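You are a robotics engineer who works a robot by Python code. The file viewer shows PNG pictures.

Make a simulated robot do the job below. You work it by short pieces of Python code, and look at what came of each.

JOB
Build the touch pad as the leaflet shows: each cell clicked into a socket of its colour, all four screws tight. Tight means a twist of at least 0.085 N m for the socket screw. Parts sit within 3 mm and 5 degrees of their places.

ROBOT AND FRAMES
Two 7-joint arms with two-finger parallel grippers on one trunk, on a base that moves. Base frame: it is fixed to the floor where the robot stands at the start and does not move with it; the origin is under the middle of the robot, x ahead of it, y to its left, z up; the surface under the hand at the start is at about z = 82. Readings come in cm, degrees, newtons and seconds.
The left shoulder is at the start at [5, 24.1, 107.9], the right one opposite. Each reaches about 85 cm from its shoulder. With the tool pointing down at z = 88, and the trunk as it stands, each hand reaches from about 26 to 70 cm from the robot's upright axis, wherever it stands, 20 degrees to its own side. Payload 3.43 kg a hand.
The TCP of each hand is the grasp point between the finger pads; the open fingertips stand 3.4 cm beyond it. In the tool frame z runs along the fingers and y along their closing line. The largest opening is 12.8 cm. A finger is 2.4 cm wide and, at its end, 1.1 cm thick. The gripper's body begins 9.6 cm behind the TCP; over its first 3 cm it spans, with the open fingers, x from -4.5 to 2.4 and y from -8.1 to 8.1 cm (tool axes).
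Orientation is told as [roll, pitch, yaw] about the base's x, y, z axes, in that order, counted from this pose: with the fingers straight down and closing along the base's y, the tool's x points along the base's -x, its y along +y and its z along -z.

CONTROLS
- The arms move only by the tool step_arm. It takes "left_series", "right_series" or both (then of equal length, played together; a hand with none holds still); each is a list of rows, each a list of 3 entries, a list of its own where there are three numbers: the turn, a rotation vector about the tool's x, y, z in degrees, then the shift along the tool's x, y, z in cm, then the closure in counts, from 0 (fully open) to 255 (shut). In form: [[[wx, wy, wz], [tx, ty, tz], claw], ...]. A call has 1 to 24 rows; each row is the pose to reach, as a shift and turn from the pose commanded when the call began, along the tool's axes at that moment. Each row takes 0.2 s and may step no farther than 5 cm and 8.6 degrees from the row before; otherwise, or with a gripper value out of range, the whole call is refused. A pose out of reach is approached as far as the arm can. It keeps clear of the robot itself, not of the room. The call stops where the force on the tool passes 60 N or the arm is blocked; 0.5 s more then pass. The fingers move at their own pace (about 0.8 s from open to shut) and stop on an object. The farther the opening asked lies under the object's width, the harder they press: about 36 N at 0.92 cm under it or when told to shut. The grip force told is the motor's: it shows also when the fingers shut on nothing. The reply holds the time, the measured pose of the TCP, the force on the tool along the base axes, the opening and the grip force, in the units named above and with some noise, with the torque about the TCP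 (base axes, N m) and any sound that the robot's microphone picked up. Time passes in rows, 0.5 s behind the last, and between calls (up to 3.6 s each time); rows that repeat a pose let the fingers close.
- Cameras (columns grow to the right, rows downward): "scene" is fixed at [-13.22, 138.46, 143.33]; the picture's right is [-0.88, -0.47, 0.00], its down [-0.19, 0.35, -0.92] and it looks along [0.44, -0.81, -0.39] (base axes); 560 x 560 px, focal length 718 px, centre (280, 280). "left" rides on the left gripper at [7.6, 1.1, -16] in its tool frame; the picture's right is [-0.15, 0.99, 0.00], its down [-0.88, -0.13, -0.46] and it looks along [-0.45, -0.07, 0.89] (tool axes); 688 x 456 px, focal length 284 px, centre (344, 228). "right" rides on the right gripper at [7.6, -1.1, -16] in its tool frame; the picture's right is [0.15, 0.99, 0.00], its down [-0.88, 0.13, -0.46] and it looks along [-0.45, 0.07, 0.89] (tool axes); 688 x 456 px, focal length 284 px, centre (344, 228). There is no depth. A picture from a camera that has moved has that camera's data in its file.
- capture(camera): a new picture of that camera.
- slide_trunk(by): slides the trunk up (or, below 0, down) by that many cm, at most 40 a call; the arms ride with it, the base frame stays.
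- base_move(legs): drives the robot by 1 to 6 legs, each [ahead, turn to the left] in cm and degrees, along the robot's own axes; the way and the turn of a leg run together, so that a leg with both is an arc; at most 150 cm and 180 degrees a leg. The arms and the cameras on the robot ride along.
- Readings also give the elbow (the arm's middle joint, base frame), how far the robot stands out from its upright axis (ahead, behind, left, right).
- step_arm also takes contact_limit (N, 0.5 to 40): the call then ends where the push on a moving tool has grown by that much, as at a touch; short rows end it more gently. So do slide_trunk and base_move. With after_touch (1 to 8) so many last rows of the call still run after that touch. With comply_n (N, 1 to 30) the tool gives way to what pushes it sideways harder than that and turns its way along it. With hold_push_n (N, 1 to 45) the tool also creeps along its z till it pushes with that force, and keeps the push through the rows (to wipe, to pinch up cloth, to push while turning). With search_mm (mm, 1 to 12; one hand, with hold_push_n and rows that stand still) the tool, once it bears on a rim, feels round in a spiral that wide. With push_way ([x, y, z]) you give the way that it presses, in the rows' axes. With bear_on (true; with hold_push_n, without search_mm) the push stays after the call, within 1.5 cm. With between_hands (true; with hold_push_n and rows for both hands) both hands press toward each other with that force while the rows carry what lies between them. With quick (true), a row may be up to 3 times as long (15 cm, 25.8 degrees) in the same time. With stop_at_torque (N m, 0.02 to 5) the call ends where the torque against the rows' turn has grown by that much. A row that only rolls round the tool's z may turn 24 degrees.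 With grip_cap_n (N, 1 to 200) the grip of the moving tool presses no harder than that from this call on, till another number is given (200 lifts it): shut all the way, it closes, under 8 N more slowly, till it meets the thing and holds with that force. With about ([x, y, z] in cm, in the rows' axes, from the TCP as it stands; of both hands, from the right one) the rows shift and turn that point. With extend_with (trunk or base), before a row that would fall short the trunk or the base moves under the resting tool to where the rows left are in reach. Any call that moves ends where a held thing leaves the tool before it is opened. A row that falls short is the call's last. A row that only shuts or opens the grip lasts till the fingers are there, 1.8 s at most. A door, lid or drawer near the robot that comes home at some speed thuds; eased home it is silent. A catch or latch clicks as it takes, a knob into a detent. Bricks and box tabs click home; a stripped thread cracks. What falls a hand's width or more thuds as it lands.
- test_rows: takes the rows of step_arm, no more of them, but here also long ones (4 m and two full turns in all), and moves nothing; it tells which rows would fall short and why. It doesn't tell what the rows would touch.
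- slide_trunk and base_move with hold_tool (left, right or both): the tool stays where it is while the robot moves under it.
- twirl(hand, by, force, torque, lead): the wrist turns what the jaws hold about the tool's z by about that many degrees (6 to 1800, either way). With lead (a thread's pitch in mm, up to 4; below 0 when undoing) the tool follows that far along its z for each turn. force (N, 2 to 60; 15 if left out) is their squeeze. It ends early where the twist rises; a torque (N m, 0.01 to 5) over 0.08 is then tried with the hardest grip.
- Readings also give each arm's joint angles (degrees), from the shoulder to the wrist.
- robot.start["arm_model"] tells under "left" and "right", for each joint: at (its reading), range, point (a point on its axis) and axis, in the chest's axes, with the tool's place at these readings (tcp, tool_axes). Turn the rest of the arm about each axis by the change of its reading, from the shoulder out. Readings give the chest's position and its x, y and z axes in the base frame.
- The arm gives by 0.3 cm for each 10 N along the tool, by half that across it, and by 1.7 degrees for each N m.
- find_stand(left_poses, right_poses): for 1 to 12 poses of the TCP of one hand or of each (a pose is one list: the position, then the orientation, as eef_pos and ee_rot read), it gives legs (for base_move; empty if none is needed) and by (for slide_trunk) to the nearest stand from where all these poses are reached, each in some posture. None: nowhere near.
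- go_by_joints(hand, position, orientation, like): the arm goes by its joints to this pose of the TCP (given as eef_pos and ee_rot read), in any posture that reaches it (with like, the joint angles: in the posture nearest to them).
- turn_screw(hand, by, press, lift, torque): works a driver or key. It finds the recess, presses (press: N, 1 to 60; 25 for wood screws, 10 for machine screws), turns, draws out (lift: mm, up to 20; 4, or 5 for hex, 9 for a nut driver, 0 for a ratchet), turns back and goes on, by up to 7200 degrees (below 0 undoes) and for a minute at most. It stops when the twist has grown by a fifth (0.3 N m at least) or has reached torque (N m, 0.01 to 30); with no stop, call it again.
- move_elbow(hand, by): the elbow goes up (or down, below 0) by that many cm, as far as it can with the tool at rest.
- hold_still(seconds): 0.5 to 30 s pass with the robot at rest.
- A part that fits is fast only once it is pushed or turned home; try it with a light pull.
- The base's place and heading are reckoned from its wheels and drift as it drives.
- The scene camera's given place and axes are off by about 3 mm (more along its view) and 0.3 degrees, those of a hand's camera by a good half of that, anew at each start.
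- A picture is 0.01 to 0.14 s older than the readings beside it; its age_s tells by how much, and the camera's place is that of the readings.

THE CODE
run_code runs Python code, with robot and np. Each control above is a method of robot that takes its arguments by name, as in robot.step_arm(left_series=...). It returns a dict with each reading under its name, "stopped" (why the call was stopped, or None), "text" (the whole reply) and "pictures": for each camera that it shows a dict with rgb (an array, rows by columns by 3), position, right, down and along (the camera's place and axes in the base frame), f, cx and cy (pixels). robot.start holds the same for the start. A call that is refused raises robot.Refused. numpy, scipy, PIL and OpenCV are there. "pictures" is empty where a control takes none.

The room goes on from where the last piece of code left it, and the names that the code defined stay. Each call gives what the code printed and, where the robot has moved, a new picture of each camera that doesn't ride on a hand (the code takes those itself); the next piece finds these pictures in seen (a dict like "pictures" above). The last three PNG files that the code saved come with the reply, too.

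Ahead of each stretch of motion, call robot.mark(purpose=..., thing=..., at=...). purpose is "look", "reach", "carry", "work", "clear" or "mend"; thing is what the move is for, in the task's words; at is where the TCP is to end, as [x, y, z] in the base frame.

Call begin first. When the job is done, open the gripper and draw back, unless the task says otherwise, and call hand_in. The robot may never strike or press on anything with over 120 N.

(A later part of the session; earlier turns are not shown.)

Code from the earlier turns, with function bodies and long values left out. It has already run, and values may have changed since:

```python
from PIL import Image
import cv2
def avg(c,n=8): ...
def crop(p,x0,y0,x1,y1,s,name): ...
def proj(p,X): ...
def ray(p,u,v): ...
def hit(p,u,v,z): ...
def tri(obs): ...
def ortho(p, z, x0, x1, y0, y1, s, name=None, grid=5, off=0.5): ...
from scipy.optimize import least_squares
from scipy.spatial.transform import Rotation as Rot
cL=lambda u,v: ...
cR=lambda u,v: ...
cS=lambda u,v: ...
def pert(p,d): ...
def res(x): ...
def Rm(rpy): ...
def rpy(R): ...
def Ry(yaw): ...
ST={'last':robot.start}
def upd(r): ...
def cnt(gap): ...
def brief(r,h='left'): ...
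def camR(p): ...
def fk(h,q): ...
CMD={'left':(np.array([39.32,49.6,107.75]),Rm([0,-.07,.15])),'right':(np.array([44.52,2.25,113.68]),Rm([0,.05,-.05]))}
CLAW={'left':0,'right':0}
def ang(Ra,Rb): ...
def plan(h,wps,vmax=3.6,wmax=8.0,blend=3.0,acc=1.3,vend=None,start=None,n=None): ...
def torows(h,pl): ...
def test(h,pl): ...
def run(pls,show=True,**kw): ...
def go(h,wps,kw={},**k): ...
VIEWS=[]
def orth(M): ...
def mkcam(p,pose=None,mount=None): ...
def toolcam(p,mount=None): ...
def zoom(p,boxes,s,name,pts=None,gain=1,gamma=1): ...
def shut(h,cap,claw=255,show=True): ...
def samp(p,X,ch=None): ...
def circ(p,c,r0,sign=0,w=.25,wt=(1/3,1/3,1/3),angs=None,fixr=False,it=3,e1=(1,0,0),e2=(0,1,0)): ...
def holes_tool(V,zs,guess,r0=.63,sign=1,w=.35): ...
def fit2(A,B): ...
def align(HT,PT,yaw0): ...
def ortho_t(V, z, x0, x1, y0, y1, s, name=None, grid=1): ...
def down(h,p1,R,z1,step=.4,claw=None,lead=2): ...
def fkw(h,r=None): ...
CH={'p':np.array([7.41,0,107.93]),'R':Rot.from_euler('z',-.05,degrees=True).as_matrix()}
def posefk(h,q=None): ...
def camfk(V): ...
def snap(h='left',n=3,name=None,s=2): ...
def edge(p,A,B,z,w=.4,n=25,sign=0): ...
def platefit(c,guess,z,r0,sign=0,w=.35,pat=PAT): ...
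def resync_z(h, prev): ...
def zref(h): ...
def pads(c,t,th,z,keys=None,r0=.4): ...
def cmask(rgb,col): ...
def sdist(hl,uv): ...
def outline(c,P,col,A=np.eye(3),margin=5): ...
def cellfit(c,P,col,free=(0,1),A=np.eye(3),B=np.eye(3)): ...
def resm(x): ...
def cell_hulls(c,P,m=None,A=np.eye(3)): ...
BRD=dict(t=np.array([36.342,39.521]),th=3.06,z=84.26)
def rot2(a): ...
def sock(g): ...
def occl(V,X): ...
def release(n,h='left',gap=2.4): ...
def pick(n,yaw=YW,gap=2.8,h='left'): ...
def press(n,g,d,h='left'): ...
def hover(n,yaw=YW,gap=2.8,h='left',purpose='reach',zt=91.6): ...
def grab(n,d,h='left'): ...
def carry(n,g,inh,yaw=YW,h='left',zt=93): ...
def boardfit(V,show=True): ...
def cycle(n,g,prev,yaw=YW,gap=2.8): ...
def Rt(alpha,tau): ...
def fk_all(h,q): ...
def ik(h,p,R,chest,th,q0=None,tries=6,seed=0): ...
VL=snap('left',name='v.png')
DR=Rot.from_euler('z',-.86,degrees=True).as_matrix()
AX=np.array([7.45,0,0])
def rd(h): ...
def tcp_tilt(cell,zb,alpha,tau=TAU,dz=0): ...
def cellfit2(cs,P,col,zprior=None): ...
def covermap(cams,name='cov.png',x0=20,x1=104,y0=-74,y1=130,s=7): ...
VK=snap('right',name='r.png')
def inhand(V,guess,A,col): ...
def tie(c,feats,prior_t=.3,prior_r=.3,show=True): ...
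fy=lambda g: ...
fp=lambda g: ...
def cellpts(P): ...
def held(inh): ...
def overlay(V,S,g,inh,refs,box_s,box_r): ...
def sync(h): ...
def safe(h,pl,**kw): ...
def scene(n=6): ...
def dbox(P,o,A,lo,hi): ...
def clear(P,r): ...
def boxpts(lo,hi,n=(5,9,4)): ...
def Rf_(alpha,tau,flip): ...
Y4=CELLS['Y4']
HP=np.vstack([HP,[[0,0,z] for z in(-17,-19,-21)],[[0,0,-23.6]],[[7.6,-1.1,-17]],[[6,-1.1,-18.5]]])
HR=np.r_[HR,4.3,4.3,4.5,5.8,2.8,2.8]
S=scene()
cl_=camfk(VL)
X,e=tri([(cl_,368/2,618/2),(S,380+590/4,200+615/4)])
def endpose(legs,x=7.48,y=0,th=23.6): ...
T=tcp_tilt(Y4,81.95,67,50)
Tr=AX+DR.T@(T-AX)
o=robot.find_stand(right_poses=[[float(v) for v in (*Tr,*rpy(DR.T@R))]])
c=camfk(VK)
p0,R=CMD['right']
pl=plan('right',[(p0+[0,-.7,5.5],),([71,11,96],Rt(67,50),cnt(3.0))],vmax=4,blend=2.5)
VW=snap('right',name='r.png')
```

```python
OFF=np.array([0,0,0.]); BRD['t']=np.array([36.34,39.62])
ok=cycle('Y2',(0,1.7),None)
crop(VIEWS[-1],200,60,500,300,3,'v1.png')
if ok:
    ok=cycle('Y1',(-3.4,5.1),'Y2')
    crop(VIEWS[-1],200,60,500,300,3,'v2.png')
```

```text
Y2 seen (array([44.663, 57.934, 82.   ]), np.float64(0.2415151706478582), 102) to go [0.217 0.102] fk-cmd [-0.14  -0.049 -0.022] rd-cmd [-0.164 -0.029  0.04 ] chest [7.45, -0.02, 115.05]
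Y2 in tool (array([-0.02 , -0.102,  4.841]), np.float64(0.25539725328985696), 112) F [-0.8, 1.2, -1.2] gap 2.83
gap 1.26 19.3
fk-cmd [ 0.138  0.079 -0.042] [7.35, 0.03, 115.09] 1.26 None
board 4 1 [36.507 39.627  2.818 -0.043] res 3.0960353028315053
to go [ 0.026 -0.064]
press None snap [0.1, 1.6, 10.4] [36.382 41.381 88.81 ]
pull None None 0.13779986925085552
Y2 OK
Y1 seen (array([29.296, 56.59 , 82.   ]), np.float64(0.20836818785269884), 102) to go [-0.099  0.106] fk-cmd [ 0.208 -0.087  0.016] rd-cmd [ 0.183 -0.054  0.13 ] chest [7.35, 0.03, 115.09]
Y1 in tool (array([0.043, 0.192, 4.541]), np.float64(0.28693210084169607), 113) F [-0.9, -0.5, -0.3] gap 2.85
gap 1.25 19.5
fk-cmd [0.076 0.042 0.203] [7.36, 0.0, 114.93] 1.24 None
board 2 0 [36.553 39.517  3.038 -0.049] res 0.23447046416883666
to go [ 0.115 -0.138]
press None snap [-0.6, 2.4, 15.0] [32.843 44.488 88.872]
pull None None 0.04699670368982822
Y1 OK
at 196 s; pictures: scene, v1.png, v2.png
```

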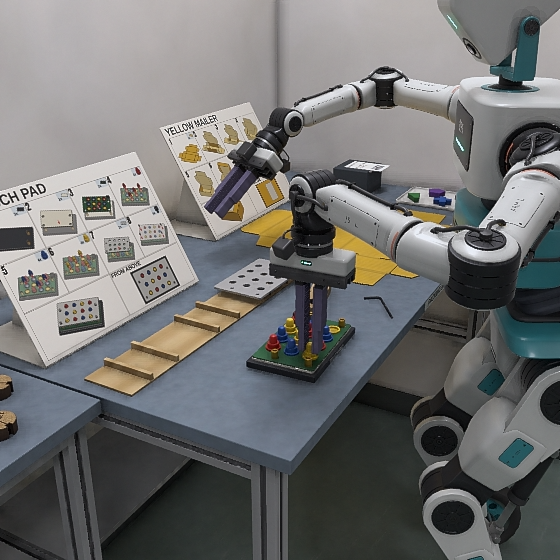

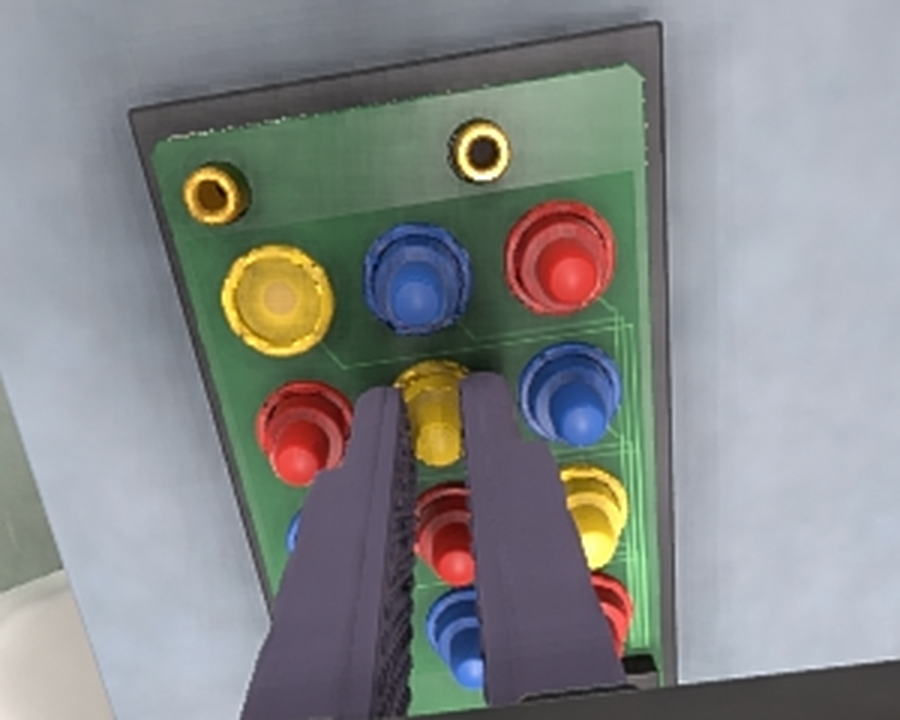

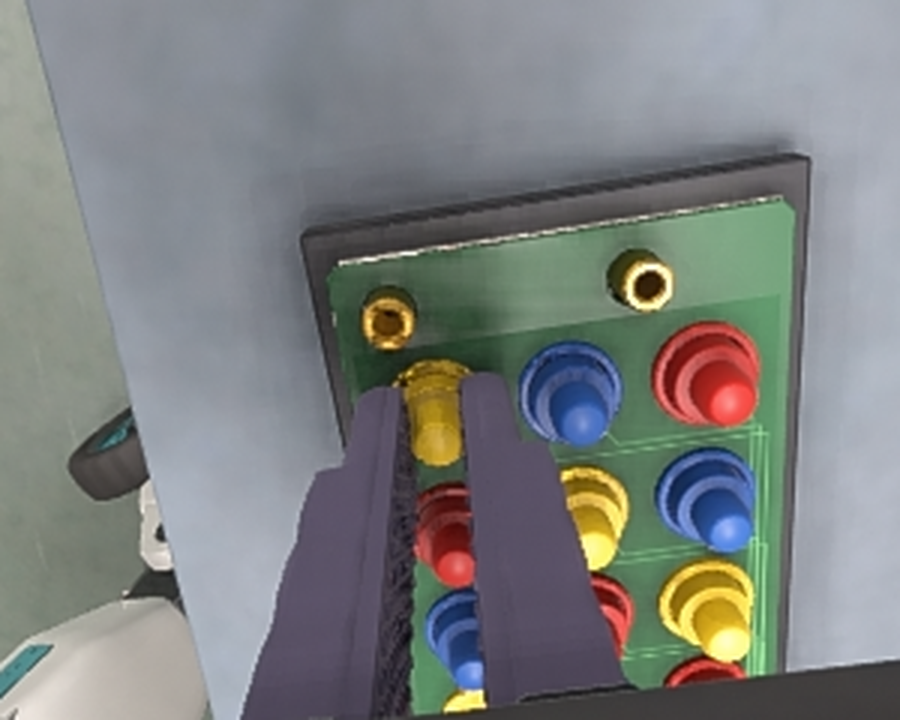

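```python
release('Y1')
p0,R=CMD['left']
r=safe('left',plan('left',[(p0+[0,0,5.5],),([31.5,50,97],)],blend=2,vmax=3))
VX=snap()
legs=[[-5.5,0],[0,45],[9.5,15]]
print(endpose(legs,7.45,.06,22.72))
t,R=posefk('right')
for x,y,th in[(2.4,-2.1,22.7),(2.4,-2.1,67.7),(4.8,7.1,82.7)]: print(ik('right',t,R,np.array([x,y,115]),th,ST['last']['right_joint angles'],1)[0])
robot.mark(purpose='reach',thing='yellow cell',at=[91.5,29.2,86.4])
r=upd(robot.base_move(legs=legs,hold_tool='right')); print(r['text'])
```

```text
stop: None | t 198.5 | pos [30.86, 50.18, 96.99] rot [0.0, -0.1, -86.1] F [0.5, 0.2, -0.4] T [-0.03, 0.0, -0.03] gap 2.44 grip 0.0 q [71.3, 69.0, -57.3, 108.2, 88.4, -106.4, -72.5]
    left joints allow a turn about the tool's z of : [100.0, -240.0]
    stops so far : 1
   meas-cmd [ 0.151 -0.097 -0.01 ] [-0.1   -0.005 -0.06 ]
(np.float64(4.8), np.float64(7.1), 82.7)
(np.float64(0.0), 63.3, array([ 79.,  40., -79.,  76.,  91., -43., -14.]), array([ 46., -30., 111.]))
(np.float64(0.0), 26.5, array([ 79., 121., -92., 112., 104., -29., -16.]), array([ 47., -30., 118.]))
(np.float64(4.48), 0.0, array([  66.,  147., -104.,  104.,  164.,  -31.,  -79.]), array([ 45., -16., 125.]))
clock: 208.5
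left_eef_pos: [-23.15, 51.13, 96.92]
left_ee_rot: [0.0, 0.1, -31.6]
left_force: [-0.6, -0.6, 0.3]
left_ft_torque: [0.0, -0.02, -0.03]
left_finger_gap: 2.44
left_grip_force: 0.0
left_joint angles: [71.7, 68.7, -57.1, 108.2, 88.6, -107.1, -71.9]
left_elbow: [-43.63, 30.99, 111.38]
right_eef_pos: [70.48, 13.12, 96.52]
right_ee_rot: [-0.3, -50.3, 69.5]
right_force: [0.0, 0.1, -0.7]
right_ft_torque: [0.02, -0.01, -0.01]
right_finger_gap: 3.02
right_grip_force: 0.1
right_joint angles: [99.5, 144.5, -96.7, 114.5, 105.1, -46.0, -30.1]
right_elbow: [42.42, -24.72, 110.44]
trunk travel left (down, up): [-32.0, 8.1]
robot x, y, heading: [3.89, 2.47, 77.7]
stands out: [48.5, 28.0, 59.3, 68.5]
chest position: [3.8, 2.77, 114.79]
chest axes: [[0.2123, 0.9772, 0.0001], [-0.9772, 0.2123, 0.0], [0.0, -0.0001, 1.0]]
stops so far: 1
cut short: leg 3
at 208 s; pictures: scene
```

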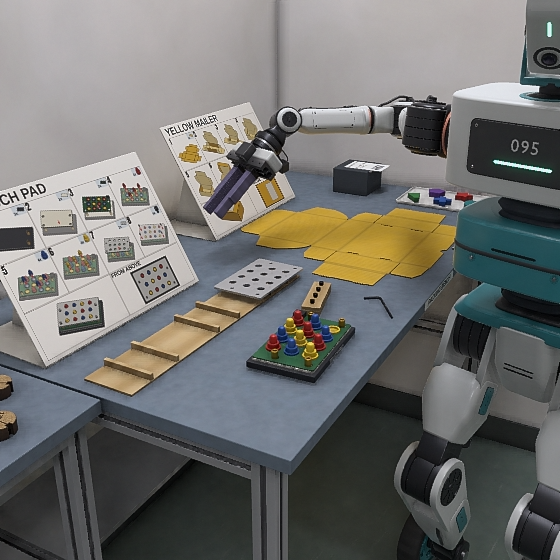

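```python
def setchest(x,y,z,th): CH['p']=np.array([x,y,z]); CH['R']=Rot.from_euler('z',th,degrees=True).as_matrix()
VY=snap('right',name='r.png')
# match features of this picture to the one before the drive
def match(Va,Vb,boxes,z=None):
    ca=camfk(Va); out=[]
    ga=cv2.cvtColor(Va['rgb'].astype(np.float32),cv2.COLOR_RGB2GRAY); gb=cv2.cvtColor(Vb['rgb'].astype(np.float32),cv2.COLOR_RGB2GRAY)
    for (u,v,zz) in boxes:
        u=int(u);v=int(v);w=9;m=14; T=ga[v-w:v+w,u-w:u+w]; Rr=cv2.matchTemplate(gb[v-w-m:v+w+m,u-w-m:u+w+m],T,cv2.TM_CCOEFF_NORMED)
        j,i=np.unravel_index(Rr.argmax(),Rr.shape)
        if min(i,j)<1 or max(i,j)>2*m-1: continue
        sub=lambda a,b,c:(a-c)/(2*(a-2*b+c)); du=i-m+sub(*Rr[j,i-1:i+2]); dv=j-m+sub(*Rr[j-1:j+2,i])
        out.append((hit(ca,u,v,zz),(u+du,v+dv),Rr.max()))
    return out
ms=match(VW,VY,[(263,140,82.1),(404,135,82.1),(269,179,83.2),(294,169,82.1),(570,31,84.1),(526,67,84.1),(585,61,84.1),(512,100,84.1),(617,92,84.1),(552,226,83.2),(546,178,83.5)])
print([(np.round(m[1],1),round(float(m[2]),2)) for m in ms])
def locate(V,ms,x0,zs=.1):
    Xs=np.array([m[0] for m in ms]);U=np.array([m[1] for m in ms])
    def f(x):
        setchest(*x); return np.r_[((proj(mkcam(V,posefk(V['h'],V['q'])),Xs)-U)/.3).ravel(),(x[2]-x0[2])/zs,(x[:2]-x0[:2])/.7]
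    s=least_squares(f,x0,loss='soft_l1'); f(s.x); print(s.x,np.abs(s.fun[:-3]).max()*.3); V['fk']=posefk(V['h'],V['q']); return s.x
XC=locate(VY,[m for m in ms if m[2]>.85],np.array([3.9,2.6,114.9,75.4]))
print(VY['fk'][0],rpy(VY['fk'][1]),VW['fk'][0],rpy(VW['fk'][1]))
R=Rt(67,50); T=tcp_tilt(Y4,81.95,67,50)
for dz in(0,-7,-10): print(dz,ik('right',T,R,CH['p']+[0,0,dz],XC[3],[80,90,-90,40,110,-45,-50],1)[0])
```

```text
[(array([260.3, 137.8]), 0.98), (array([402.8, 133.2]), 0.95), (array([266.1, 177.1]), 0.95), (array([291.2, 167. ]), 0.98), (array([571.6,  27.6]), 0.98), (array([527.2,  64.2]), 0.98), (array([585.1,  58.9]), 0.98), (array([512.1,  98. ]), 0.99), (array([618.7,  90. ]), 0.99), (array([544.6, 177.2]), 0.98)]
[  3.901   2.753 114.559  76.087] 1.1597006137079688
[70.938 11.212 96.181] [ -0.238 -50.397  67.737] [70.949 10.894 96.168] [ -0.183 -50.256  67.153]
0 (np.float64(0.0), 29.4, array([ 35.,  71., -27.,  31., 116., -46., -58.]), array([ 59.,   2., 107.]))
-7 (np.float64(0.0), 38.0, array([ 39.,  79., -33.,  40., 114., -49., -48.]), array([ 59.,   0., 103.]))
-10 (np.float64(0.0), 39.6, array([ 46.,  81., -38.,  42., 113., -51., -45.]), array([ 59.,  -0., 102.]))
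at 208 s; pictures: r.png
```

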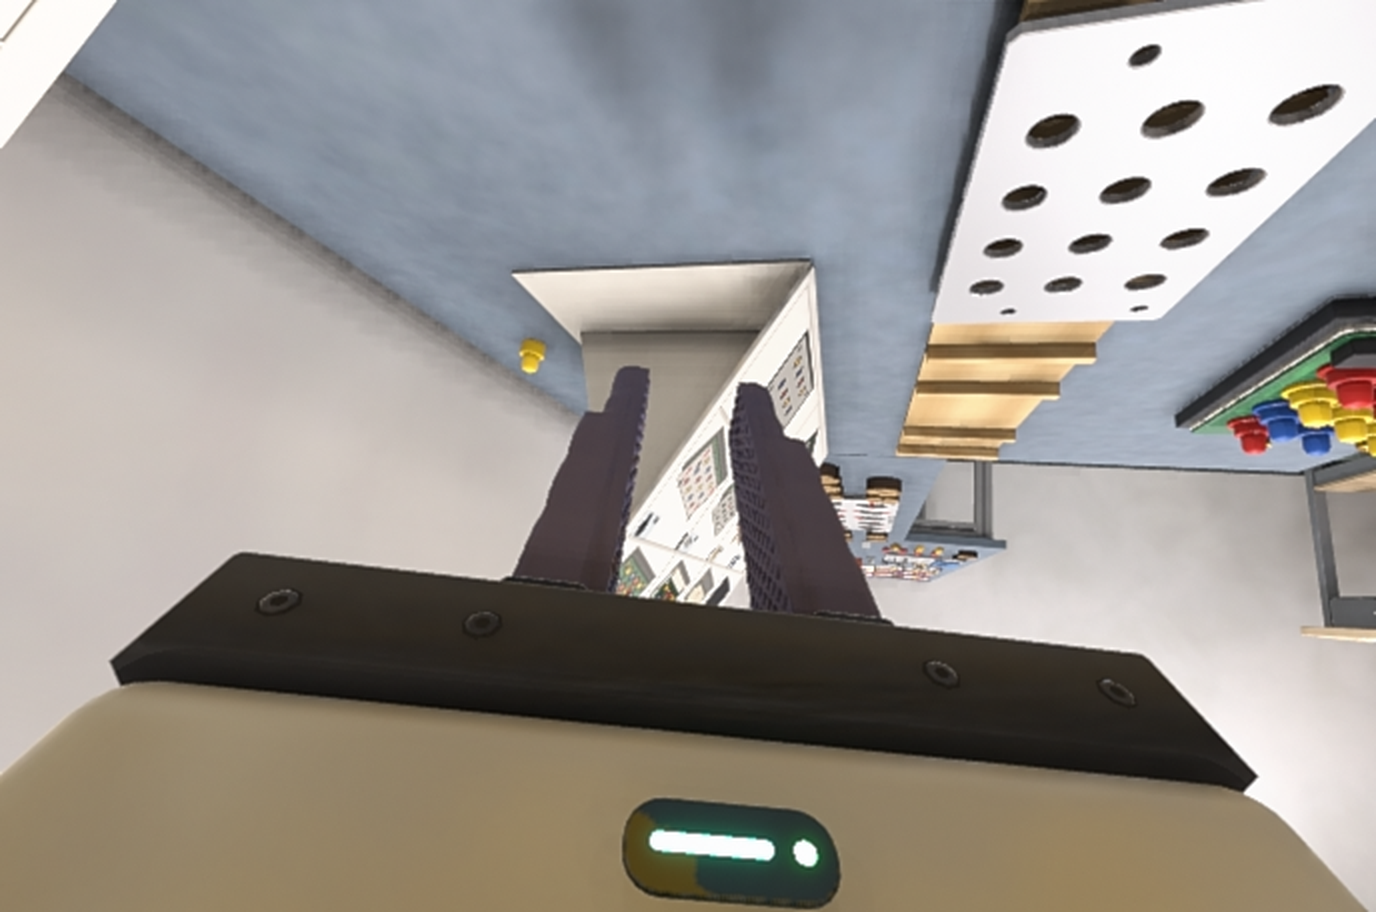

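```python
def setframe():
    global DR,AX,AX2
    r=ST['last']; th=np.degrees(np.arctan2(r['chest axes'][0][1],r['chest axes'][0][0])); th2=np.degrees(np.arctan2(CH['R'][1,0],CH['R'][0,0]))
    DR=Rot.from_euler('z',th2-th,degrees=True).as_matrix(); AX=np.array([*r['chest position'][:2],0]); AX2=np.array([*CH['p'][:2],0])
def rd(h):
    r=ST['last']; return AX2+DR@(np.array(r[h+'_eef_pos'],float)-AX),DR@Rm(r[h+'_ee_rot'])
CH['p'][2]=114.8; setframe()
for h in CMD: sync(h); print(h,CMD[h][0],rpy(CMD[h][1]),posefk(h)[0]-rd(h)[0])
TAU=50; AT=Rt(0,TAU).T; AL_=67; R=Rt(AL_,TAU); av=np.array([np.cos(np.radians(AL_)),np.sin(np.radians(AL_)),0])
T=tcp_tilt(Y4,81.95,AL_,TAU)
def minclear(pl):
    out={}
    for p,R_,_ in pl:
        for k,v in clear((p+HP@R_.T),HR).items(): out[k]=round(float(min(v,out.get(k,99))),1)
    return out
pre=T-10*av+[0,0,4]
pl=plan('right',[(pre,R)],vmax=3,vend=.6); pl2=plan('right',[(T+[0,0,2.3]-av*.5,R),(T,)],start=(pre,R),vmax=1,blend=.3)
print(minclear(pl),minclear(pl2),test('right',pl+pl2))
r=safe('right',pl); print(r['right_elbow'])
VZ=snap('right',name='r.png'); c=camfk(VZ); print(VZ['fk'][0]-CMD['right'][0])
print(cellfit(c,[*Y4,81.95],'Y'),cellfit2([c],[*Y4,81.95],'Y'))
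```

```text
left [-21.63   51.842  96.925] [ -0.059   0.049 -33.237] [ 0.021 -0.059  0.011]
right [70.895 11.192 96.471] [ -0.269 -50.348  67.791] [ 0.087  0.039 -0.098]
{'leaf': 3.7, 'fin': 5.2, 'wall': 7.0, 'mail': 3.2, 'table': 5.0} {'leaf': 0.9, 'fin': 1.8, 'wall': 3.1, 'mail': 3.5, 'table': 1.0} every row is in reach
stop: None | t 211.0 | pos [88.08, 24.62, 90.31] rot [-0.2, -49.9, 69.2] F [0.3, 0.5, -0.7] T [0.02, 0.02, 0.0] gap 3.02 grip 0.1 q [118.5, 105.1, -125.0, 63.0, 123.7, -40.7, -50.6]
    right joints allow a turn about the tool's z of : [240.0, -120.0]
    stops so far : 1
   meas-cmd [ 0.185  0.015 -0.056] [-0.142 -0.08   0.391]
[57.01, -8.97, 111.09]
[ 0.107 -0.034 -0.034]
(array([93.424, 33.674, 81.95 ]), np.float64(0.24950751762528967), 92) (array([93.086, 32.752, 82.342, -0.195]), np.float64(0.22796431976139014))
at 211 s; pictures: scene, r.png
```

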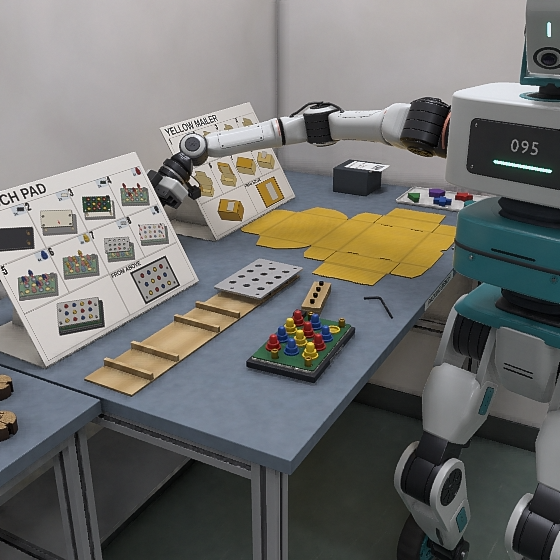

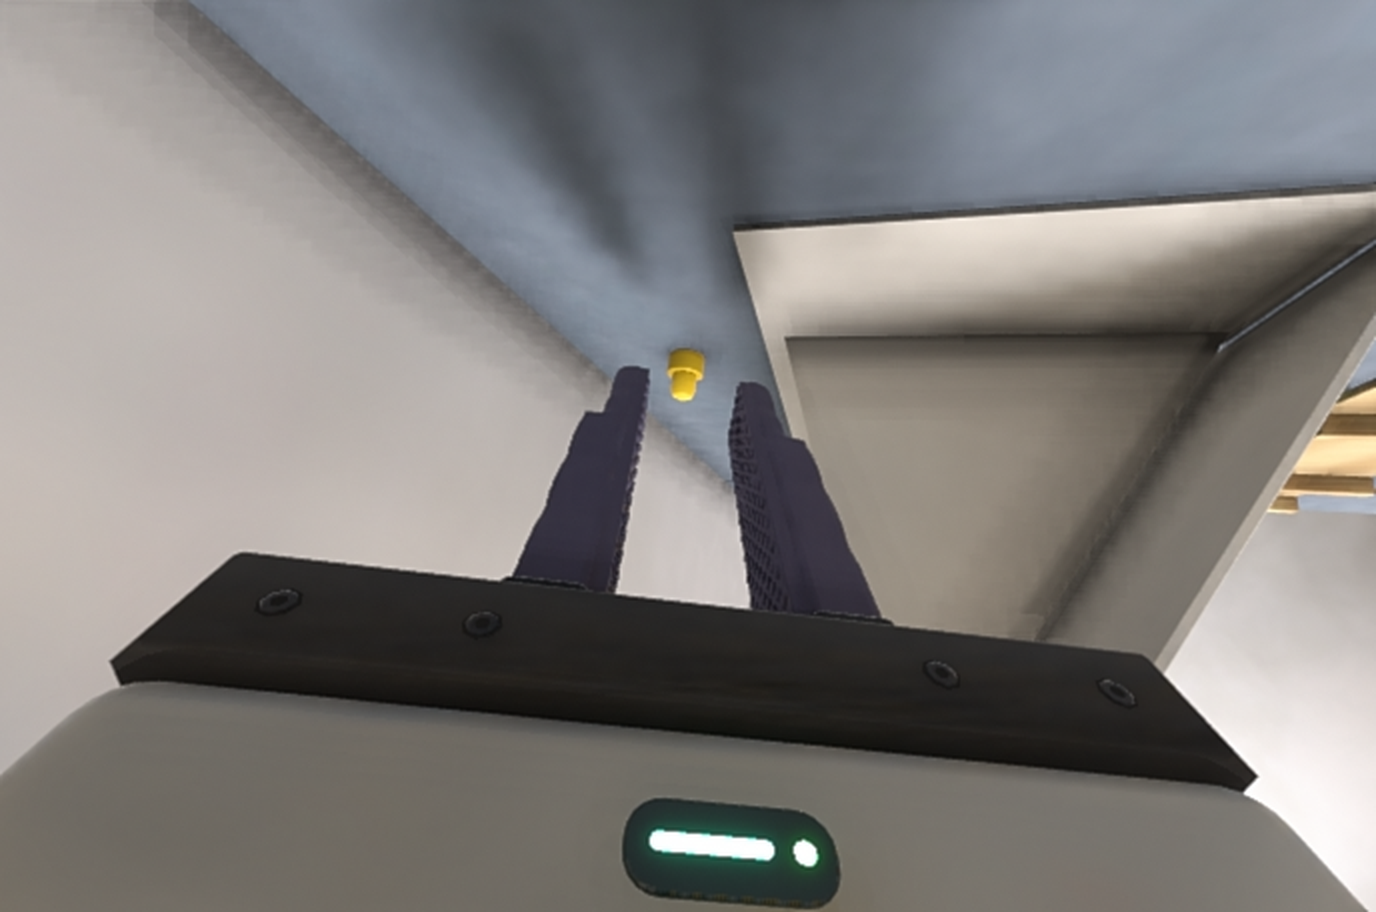

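```python
tiles=[]
for V,bx in[(VK,(165,150,225,215)),(VW,(250,130,310,195)),(VY,(248,128,308,193)),(VZ,(345,108,405,173))]:
    im=np.array(Image.fromarray(np.clip(V['rgb'][bx[1]:bx[3],bx[0]:bx[2]],0,255).astype(np.uint8)).resize((600,650),Image.BICUBIC)); tiles.append(im)
Image.fromarray(np.vstack([np.hstack(tiles[:2]),np.hstack(tiles[2:])])).save('t.png')
zoom(VZ,[(320,165,370,210)],16,'r.png',proj(c,cellpts(cellfit(c,[*Y4,81.95],'Y')[0])))
```

```text
at 211 s; pictures: t.png, r.png
```

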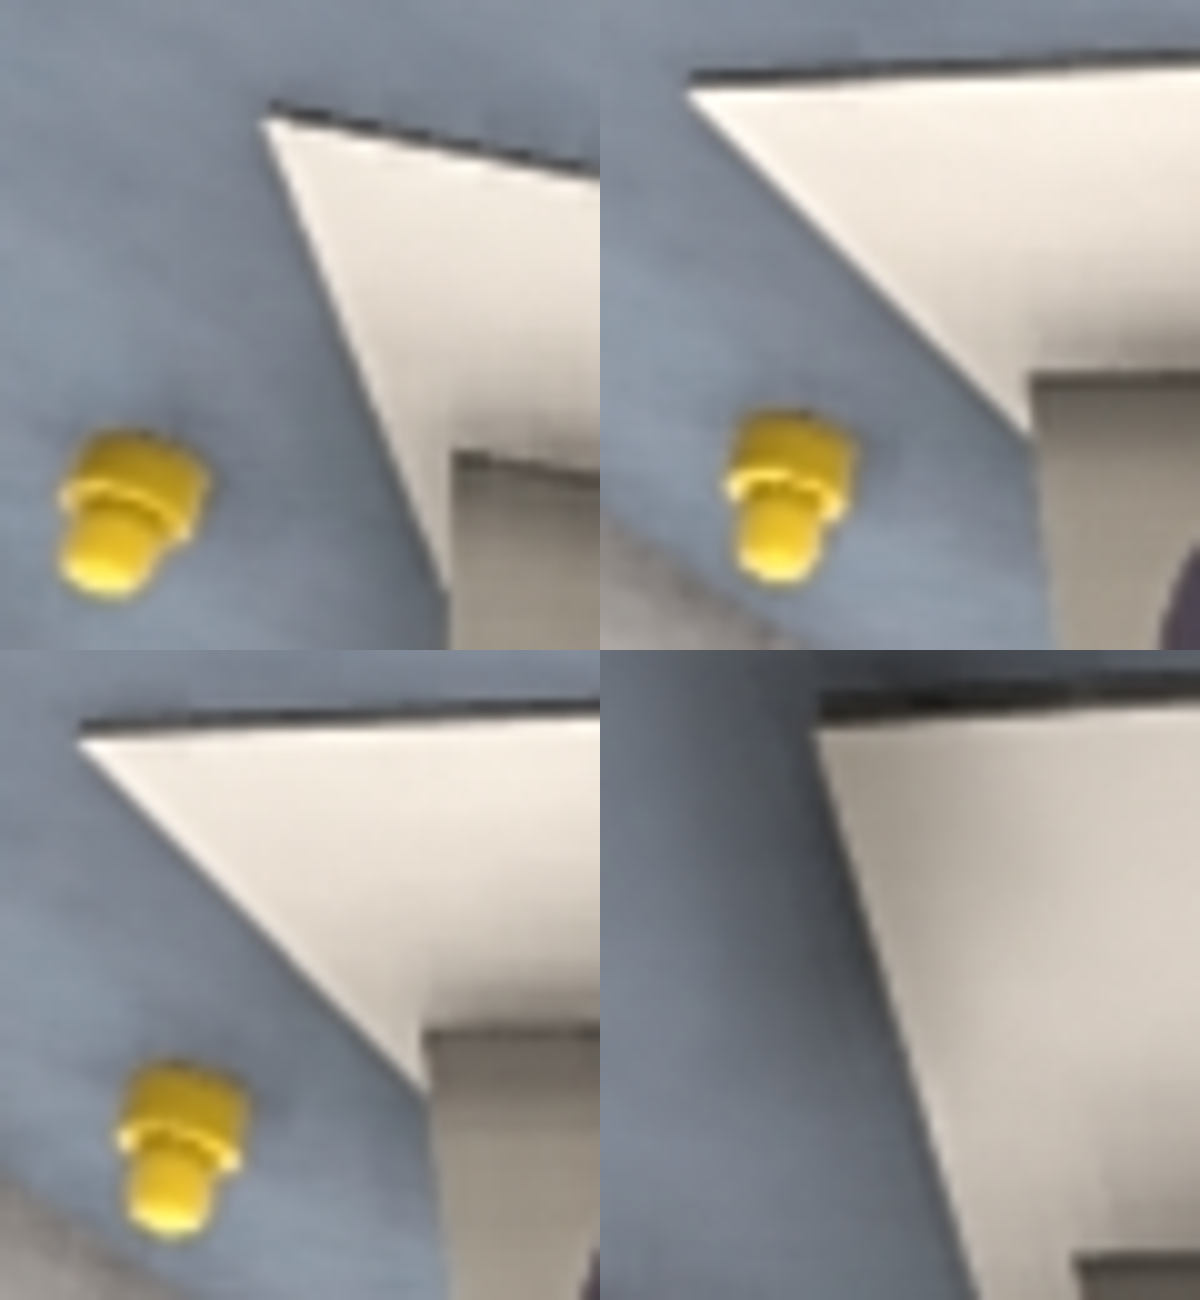

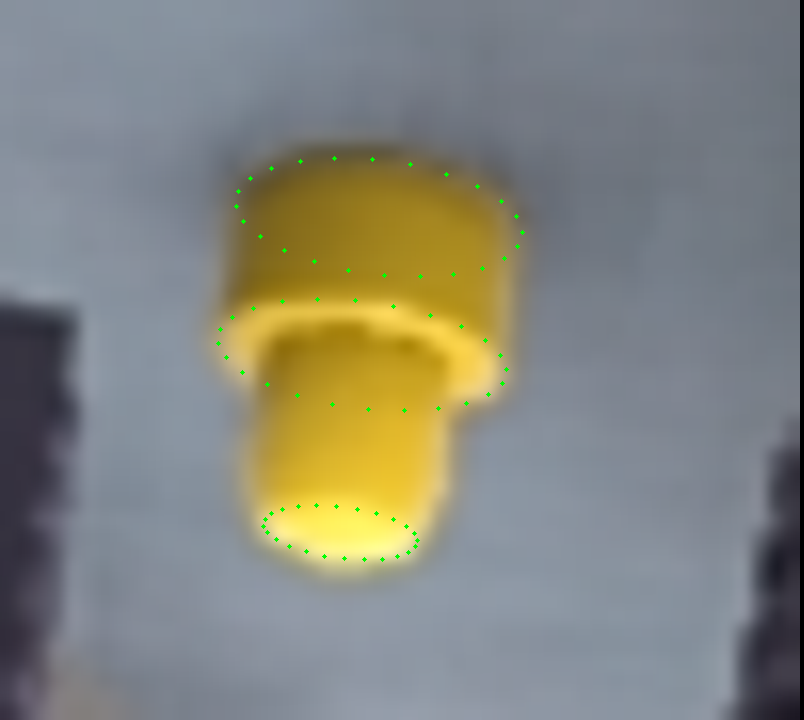

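```python
VY['fk']=posefk('right',VY['q'])
Vs=[VK,VW,VY,VZ]; cs=[camfk(V) for V in Vs]
cu=[proj(c_,cellfit(c_,[*Y4,81.95],'Y')[0]+[0,0,1.4]) for c_ in cs]
ob_=[(0,0,(191.2,162.1)),(0,1,(210.2,195.1)),(1,0,(258.6,139.2)),(1,1,(293.0,167.4)),(2,0,(255.6,137.0)),(2,1,(290.3,166.1)),(3,0,(366.5,115.9)),(3,1,(392.3,168.4)),(1,3,(404,133)),(2,3,(403.5,131))]+[(i,2,cu[i]) for i in range(4)]
def f(x):
    X=x[:12].reshape(4,3); cc=[pert(cs[i],x[12+6*i:18+6*i]) for i in range(4)]
    r=[(proj(cc[i],X[j])-u)/.35 for i,j,u in ob_]
    pr=[x[12+6*i:18+6*i]/np.array([.2,.2,.15,.15,.15,.25])*(1 if i>1 else .7) for i in range(4)]
    return np.r_[np.concatenate(r),np.concatenate(pr),(X[0,2]-X[1,2])/.02,(X[0,2]-X[3,2])/.05,(X[2,2]-1.4-(X[0,2]-.38))/.08]
s=least_squares(f,np.r_[88.2,22.7,82.2,87.7,31.5,82.2,*Y4,83.3,69.2,23.6,82.2,np.zeros(24)])
X=s.x[:12].reshape(4,3); cz=pert(cs[3],s.x[30:36]); toZ=lambda Q:cs[3]['position']+camR(cs[3])@camR(cz).T@(Q-cz['position'])
print(X,np.abs(s.fun).max()); print([toZ(Q) for Q in X])
J=s.jac; Cov=np.linalg.inv(J.T@J); print(np.sqrt(np.diag(Cov))[6:9])
```

```text
[[88.334 22.848 82.274]
 [87.69  31.234 82.272]
 [93.443 33.638 83.309]
 [69.579 23.694 82.274]] 0.7004469981750344
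[array([88.33, 22.91, 82.29]), array([87.686, 31.296, 82.289]), array([93.438, 33.7  , 83.328]), array([69.575, 23.753, 82.285])]
[0.359 0.605 0.278]
at 211 s; pictures: none, as the robot has not moved
```

```python
Y4=np.array([93.44,33.7]); fin0=np.array([87.69,31.3,82.2])
T=tcp_tilt(Y4,81.93,AL_,TAU,dz=.08)+.25*av; o=VZ['fk'][0]-CMD['right'][0]; R=Rt(AL_-.3,TAU)
pl=plan('right',[(T-2.2*av+[0,0,1.5]-o,R)],vmax=1.2,acc=.4); print(minclear(pl))
r=safe('right',pl,contact_limit=4)
VA=snap('right'); c=camfk(VA); print(VA['fk'][0]-CMD['right'][0],r['right_elbow'],r['chest position'])
P=cellfit(c,[*Y4,81.93],'Y')[0]; print(P,cellfit2([c],P,'Y'),cellfit2([c,camfk(VZ)],P,'Y'))
print('fin corner',proj(c,np.array([87.686,31.296,82.289])),'foot',proj(c,np.array([88.33,22.91,82.29])))
zoom(c,[(290,20,450,230)],5,'r.png',proj(c,np.vstack([cellpts(np.array([*Y4,81.93])),[87.686,31.296,82.289],[88.33,22.91,82.29]])))
```

```text
{'leaf': 1.1, 'fin': 1.7, 'wall': 3.8, 'mail': 3.3, 'table': 2.6}
stop: None | t 215.2 | pos [90.82, 32.7, 87.83] rot [-0.1, -49.9, 68.5] F [0.0, -0.1, 0.5] T [0.02, 0.0, -0.01] gap 3.02 grip 0.0 q [82.8, 81.6, -115.1, 41.1, 165.0, -35.4, -69.2]
    right joints allow a turn about the tool's z of : [240.0, -100.0]
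    stops so far : 1
   meas-cmd [-0.035  0.072 -0.131] [-0.117 -0.02   0.068]
[ 0.022  0.035 -0.091] [59.51, 2.26, 113.48] [3.81, 2.78, 114.79]
[93.46 33.6  81.93] (array([93.034, 32.453, 82.483, -0.701]), np.float64(0.20518801646411022)) (array([93.232, 33.042, 82.213, -0.135]), np.float64(0.28854671533179826))
fin corner [420.142 146.903] foot [390.078  37.354]
at 215 s; pictures: scene, r.png
```

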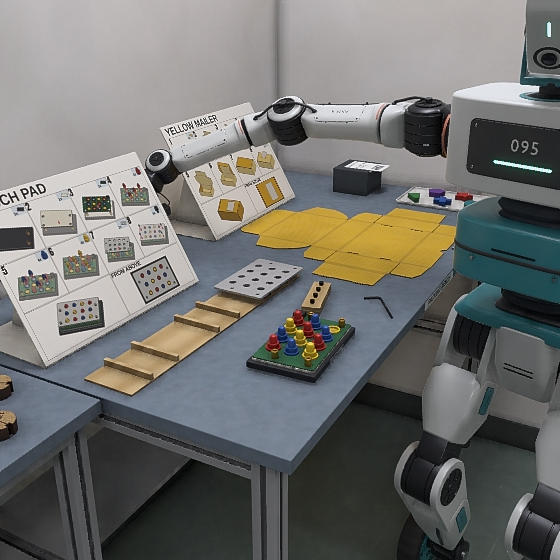

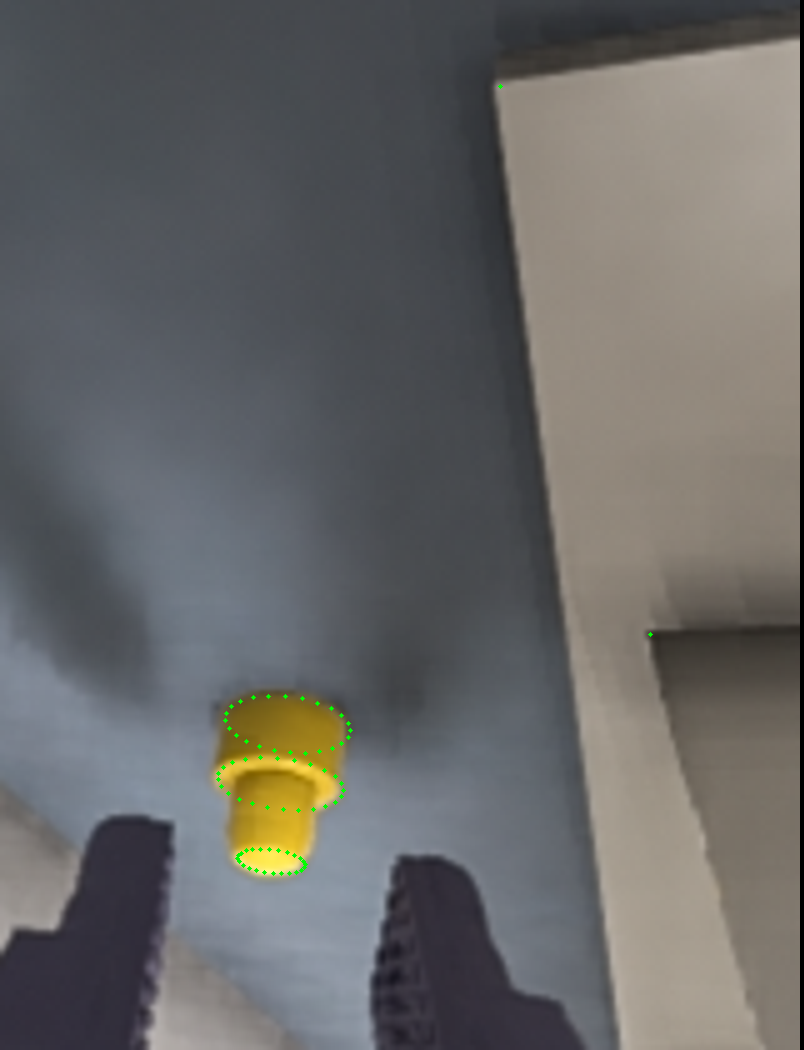

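```python
Y4=np.array([93.455,33.6]); T=tcp_tilt(Y4,81.93,AL_,TAU,dz=.1)+.25*av; o=VA['fk'][0]-CMD['right'][0]
pl=plan('right',[(T-o,R)],vmax=.6,acc=.3); print(minclear(pl))
r=safe('right',pl,contact_limit=4)
VB_=snap('right'); c=camfk(VB_); t,Rf=VB_['fk']; print(t-T,r['right_elbow'])
P=cellfit(c,[*Y4,81.93],'Y')[0]; print(P,'corner',(t+Rf@[1.15,0,3.4])-P,Rf.T@(P-t))
zoom(c,[(300,140,400,230)],10,'r.png',proj(c,cellpts(P)))
```

```text
{'leaf': 1.3, 'fin': 1.7, 'wall': 2.9, 'mail': 8.3, 'table': 1.1}
stop: None | t 216.9 | pos [91.6, 34.48, 86.67] rot [-0.1, -49.9, 68.5] F [0.0, 0.0, -0.2] T [0.02, 0.01, 0.03] gap 3.02 grip 0.0 q [69.1, 74.1, -100.5, 28.5, 165.0, -40.0, -70.7]
    right joints allow a turn about the tool's z of : [240.0, -100.0]
    stops so far : 1
   meas-cmd [-0.163 -0.027  0.133] [-0.117 -0.02   0.068]
[-0.009 -0.036  0.119] [59.31, 5.82, 110.84]
[93.431 33.628 81.93 ] corner [0.066 0.026 1.571] [2.387 0.052 4.37 ]
at 217 s; pictures: scene, r.png
```

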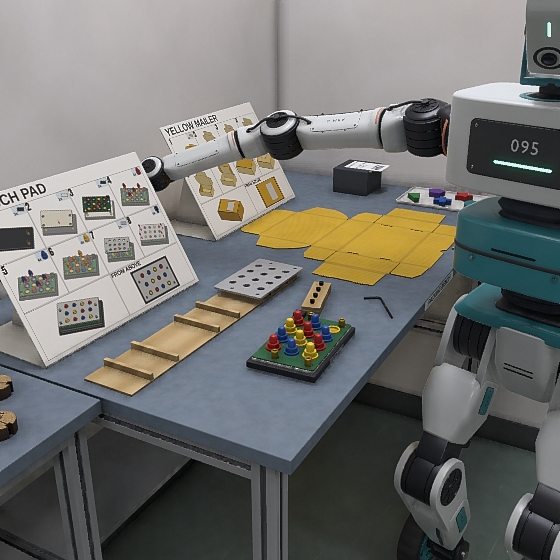

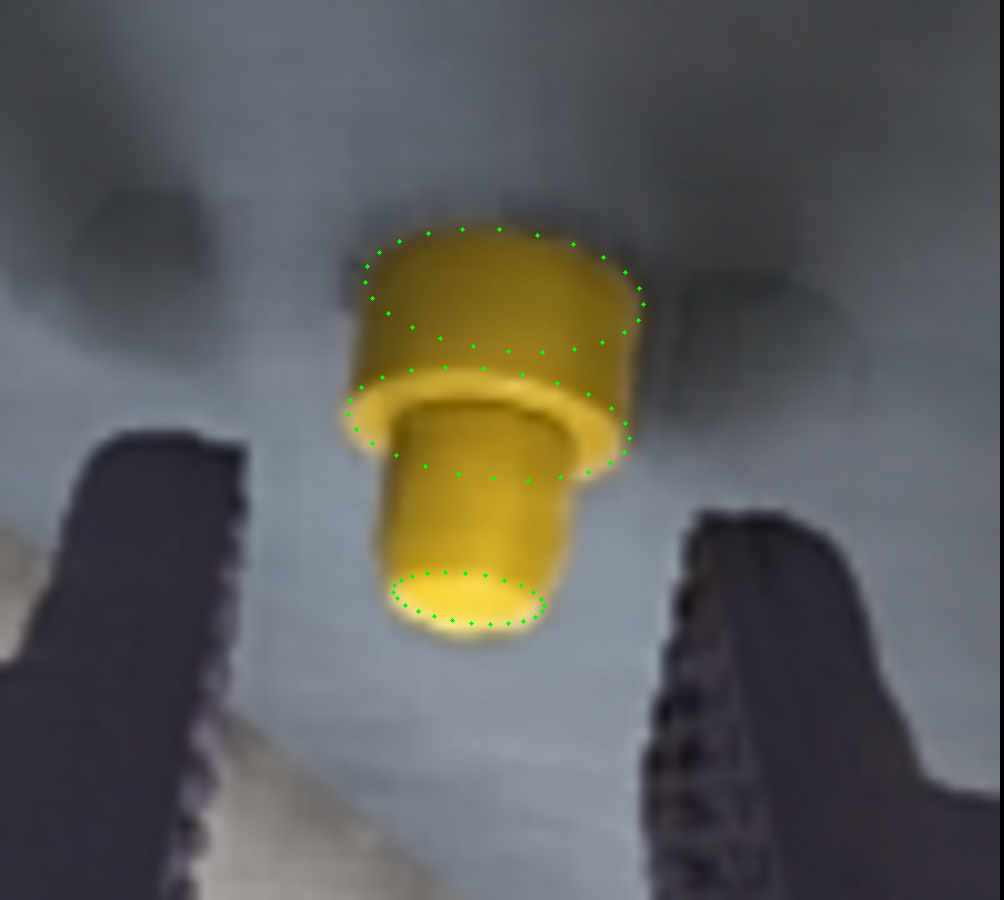

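```python
p0,R=CMD['right']; p1=p0-[0,0,.1]
r=run({'right':[(p1,R,CLAW['right']),(p1,R,255)]},grip_cap_n=30)
VC=snap('right'); c=camfk(VC); t,Rf=VC['fk']
tc=toolcam(VC); g0=Rf.T@(P-t); g0[1]=0; pts=outline(tc,g0,'Y',AT); pts=pts[(pts[:,1]<184)|(pts[:,1]>198)]
vr=(g0-tc['position'])/np.linalg.norm(g0-tc['position']); e1=np.cross([0,1,0],vr)
s=least_squares(lambda x:sdist(cell_hulls(tc,g0+x[0]*e1,A=AT),pts)-.3,[0],loss='cauchy',f_scale=.4); INH=g0+s.x[0]*e1; print(g0,INH)
zoom(tc,[(300,140,400,230)],10,'r.png',proj(tc,INH+(cellpts(np.zeros(3))@AT.T)))
```

```text
stop: None | t 218.0 | pos [91.8, 34.54, 86.33] rot [-0.1, -49.9, 68.5] F [0.4, -0.5, -0.5] T [-0.01, -0.01, 0.01] gap 1.24 grip 22.5 q [68.6, 73.9, -100.0, 28.4, 165.0, -39.9, -70.8]
    right joints allow a turn about the tool's z of : [240.0, -100.0]
    stops so far : 1
   meas-cmd [ 0.039  0.027 -0.107] [-0.117 -0.02   0.068]
[2.301 0.    4.205] [2.339 0.    4.215]
at 218 s; pictures: scene, r.png
```

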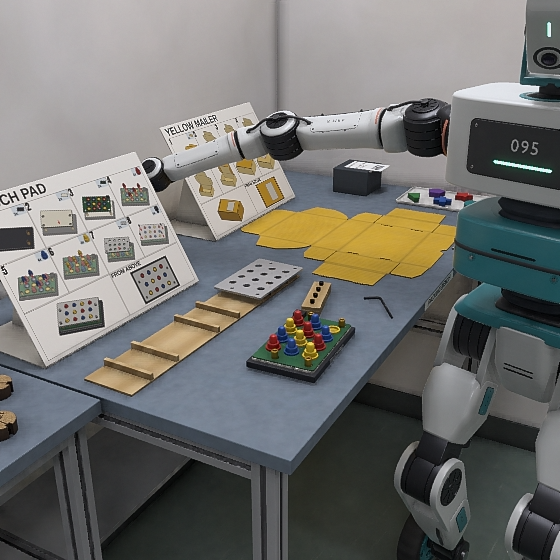

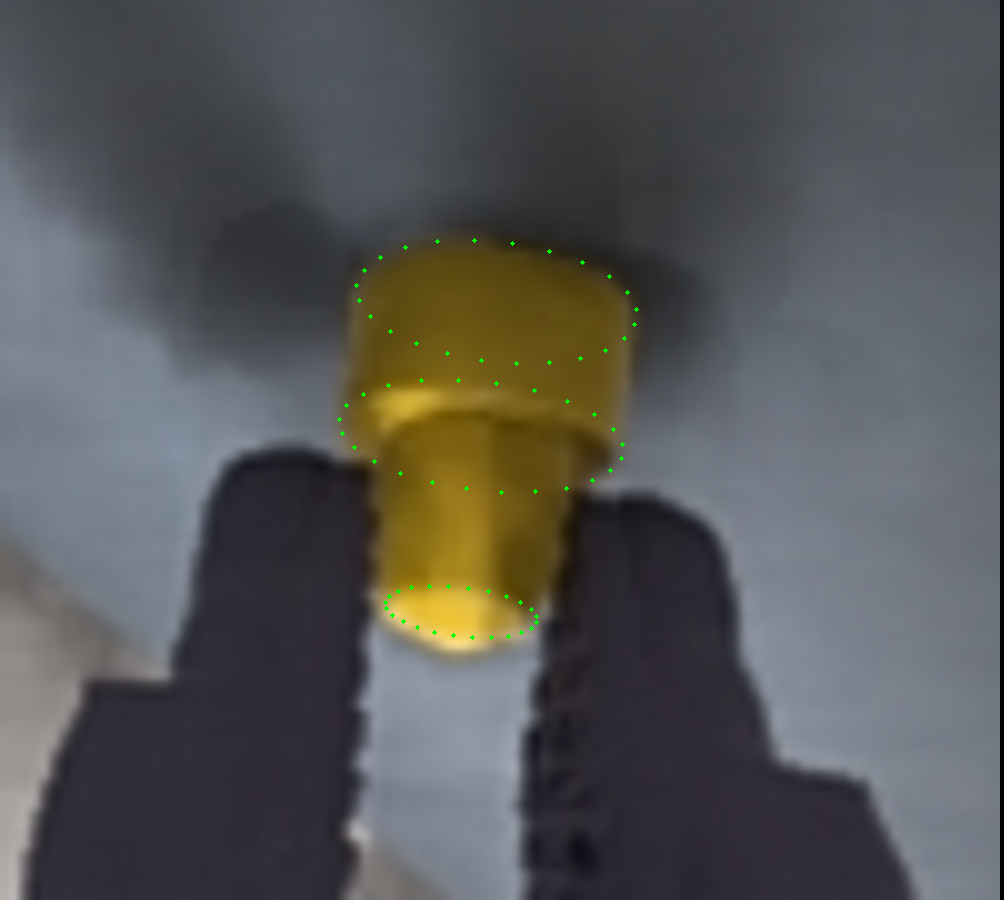

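```python
robot.mark(purpose='carry',thing='yellow cell',at=[33.3,32.6,88.5])
p0,R=CMD['right']
pl=plan('right',[(p0-1.5*av+[0,0,1.1],),(p0-10.5*av+[0,0,3.8],)],vmax=1.3,acc=.4,vend=5,blend=1)
pl+=plan('right',[([73,10.5,95],)],start=(pl[-1][0],R),vmax=3,acc=2.5,vend=.9)
print(len(pl),minclear(pl))
r=safe('right',pl)
VD=snap('right',name='r.png')
t,R=posefk('right')
for x,y,th in[(2.65,-1.05,68),(2.65,-1.05,40),(2.65,-1.05,14)]: print(ik('right',t,R,np.array([x,y,115]),th,ST['last']['right_joint angles'],1)[0])
ch=np.array([2.65,-1.05,115])
print('place',ik('right',[33.3,32.6,88.5],Rt(93,50),ch,14,[100,-8,-108,93,76,-40,42],2)[0])
print('key',ik('right',[30,17,85.6],Ry(35),ch,14,[100,-8,-108,93,76,-80,42],2)[0])
print('cover',ik('left',[57,19,87],Ry(-91),ch,14,[89,-3,-98,56,94,-83,-53],2)[0])
```

```text
20 {'leaf': 1.3, 'fin': 1.8, 'wall': 2.9, 'mail': 3.3, 'table': 1.2}
stop: None | t 222.5 | pos [72.71, 12.46, 95.02] rot [-0.2, -50.1, 68.6] F [1.1, -0.3, 0.2] T [0.03, -0.02, 0.01] gap 1.23 grip 26.8 q [72.0, 139.3, -97.4, 109.6, 139.4, -25.8, -54.5]
    right joints allow a turn about the tool's z of : [240.0, -140.0]
    stops so far : 1
   meas-cmd [ 0.062 -0.052  0.02 ] [ 0.041 -0.157  0.091]
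(np.float64(0.0), 26.2, array([ 84., 121., -96., 108., 108., -30., -24.]), array([ 47., -29., 116.]))
(np.float64(0.0), 52.1, array([ 64.,  70., -66.,  92.,  90., -40., -11.]), array([ 49., -31., 110.]))
(np.float64(0.0), 46.4, array([ 79.,  23., -77.,  57.,  99., -45., -29.]), array([ 44., -26., 110.]))
place (np.float64(0.0), 23.7, array([ 65.,   1., -87.,  94.,  53., -46.,  17.]), array([ 40., -15., 102.]))
key (np.float64(0.0), 16.3, array([ 87.,  -7., -98.,  96.,  86., -82.,  82.]), array([ 42., -10., 113.]))
cover (np.float64(0.0), 31.6, array([ 90.,   9., -99.,  56.,  95., -82., -58.]), array([ 31.,  34., 114.]))
at 222 s; pictures: scene, r.png
```

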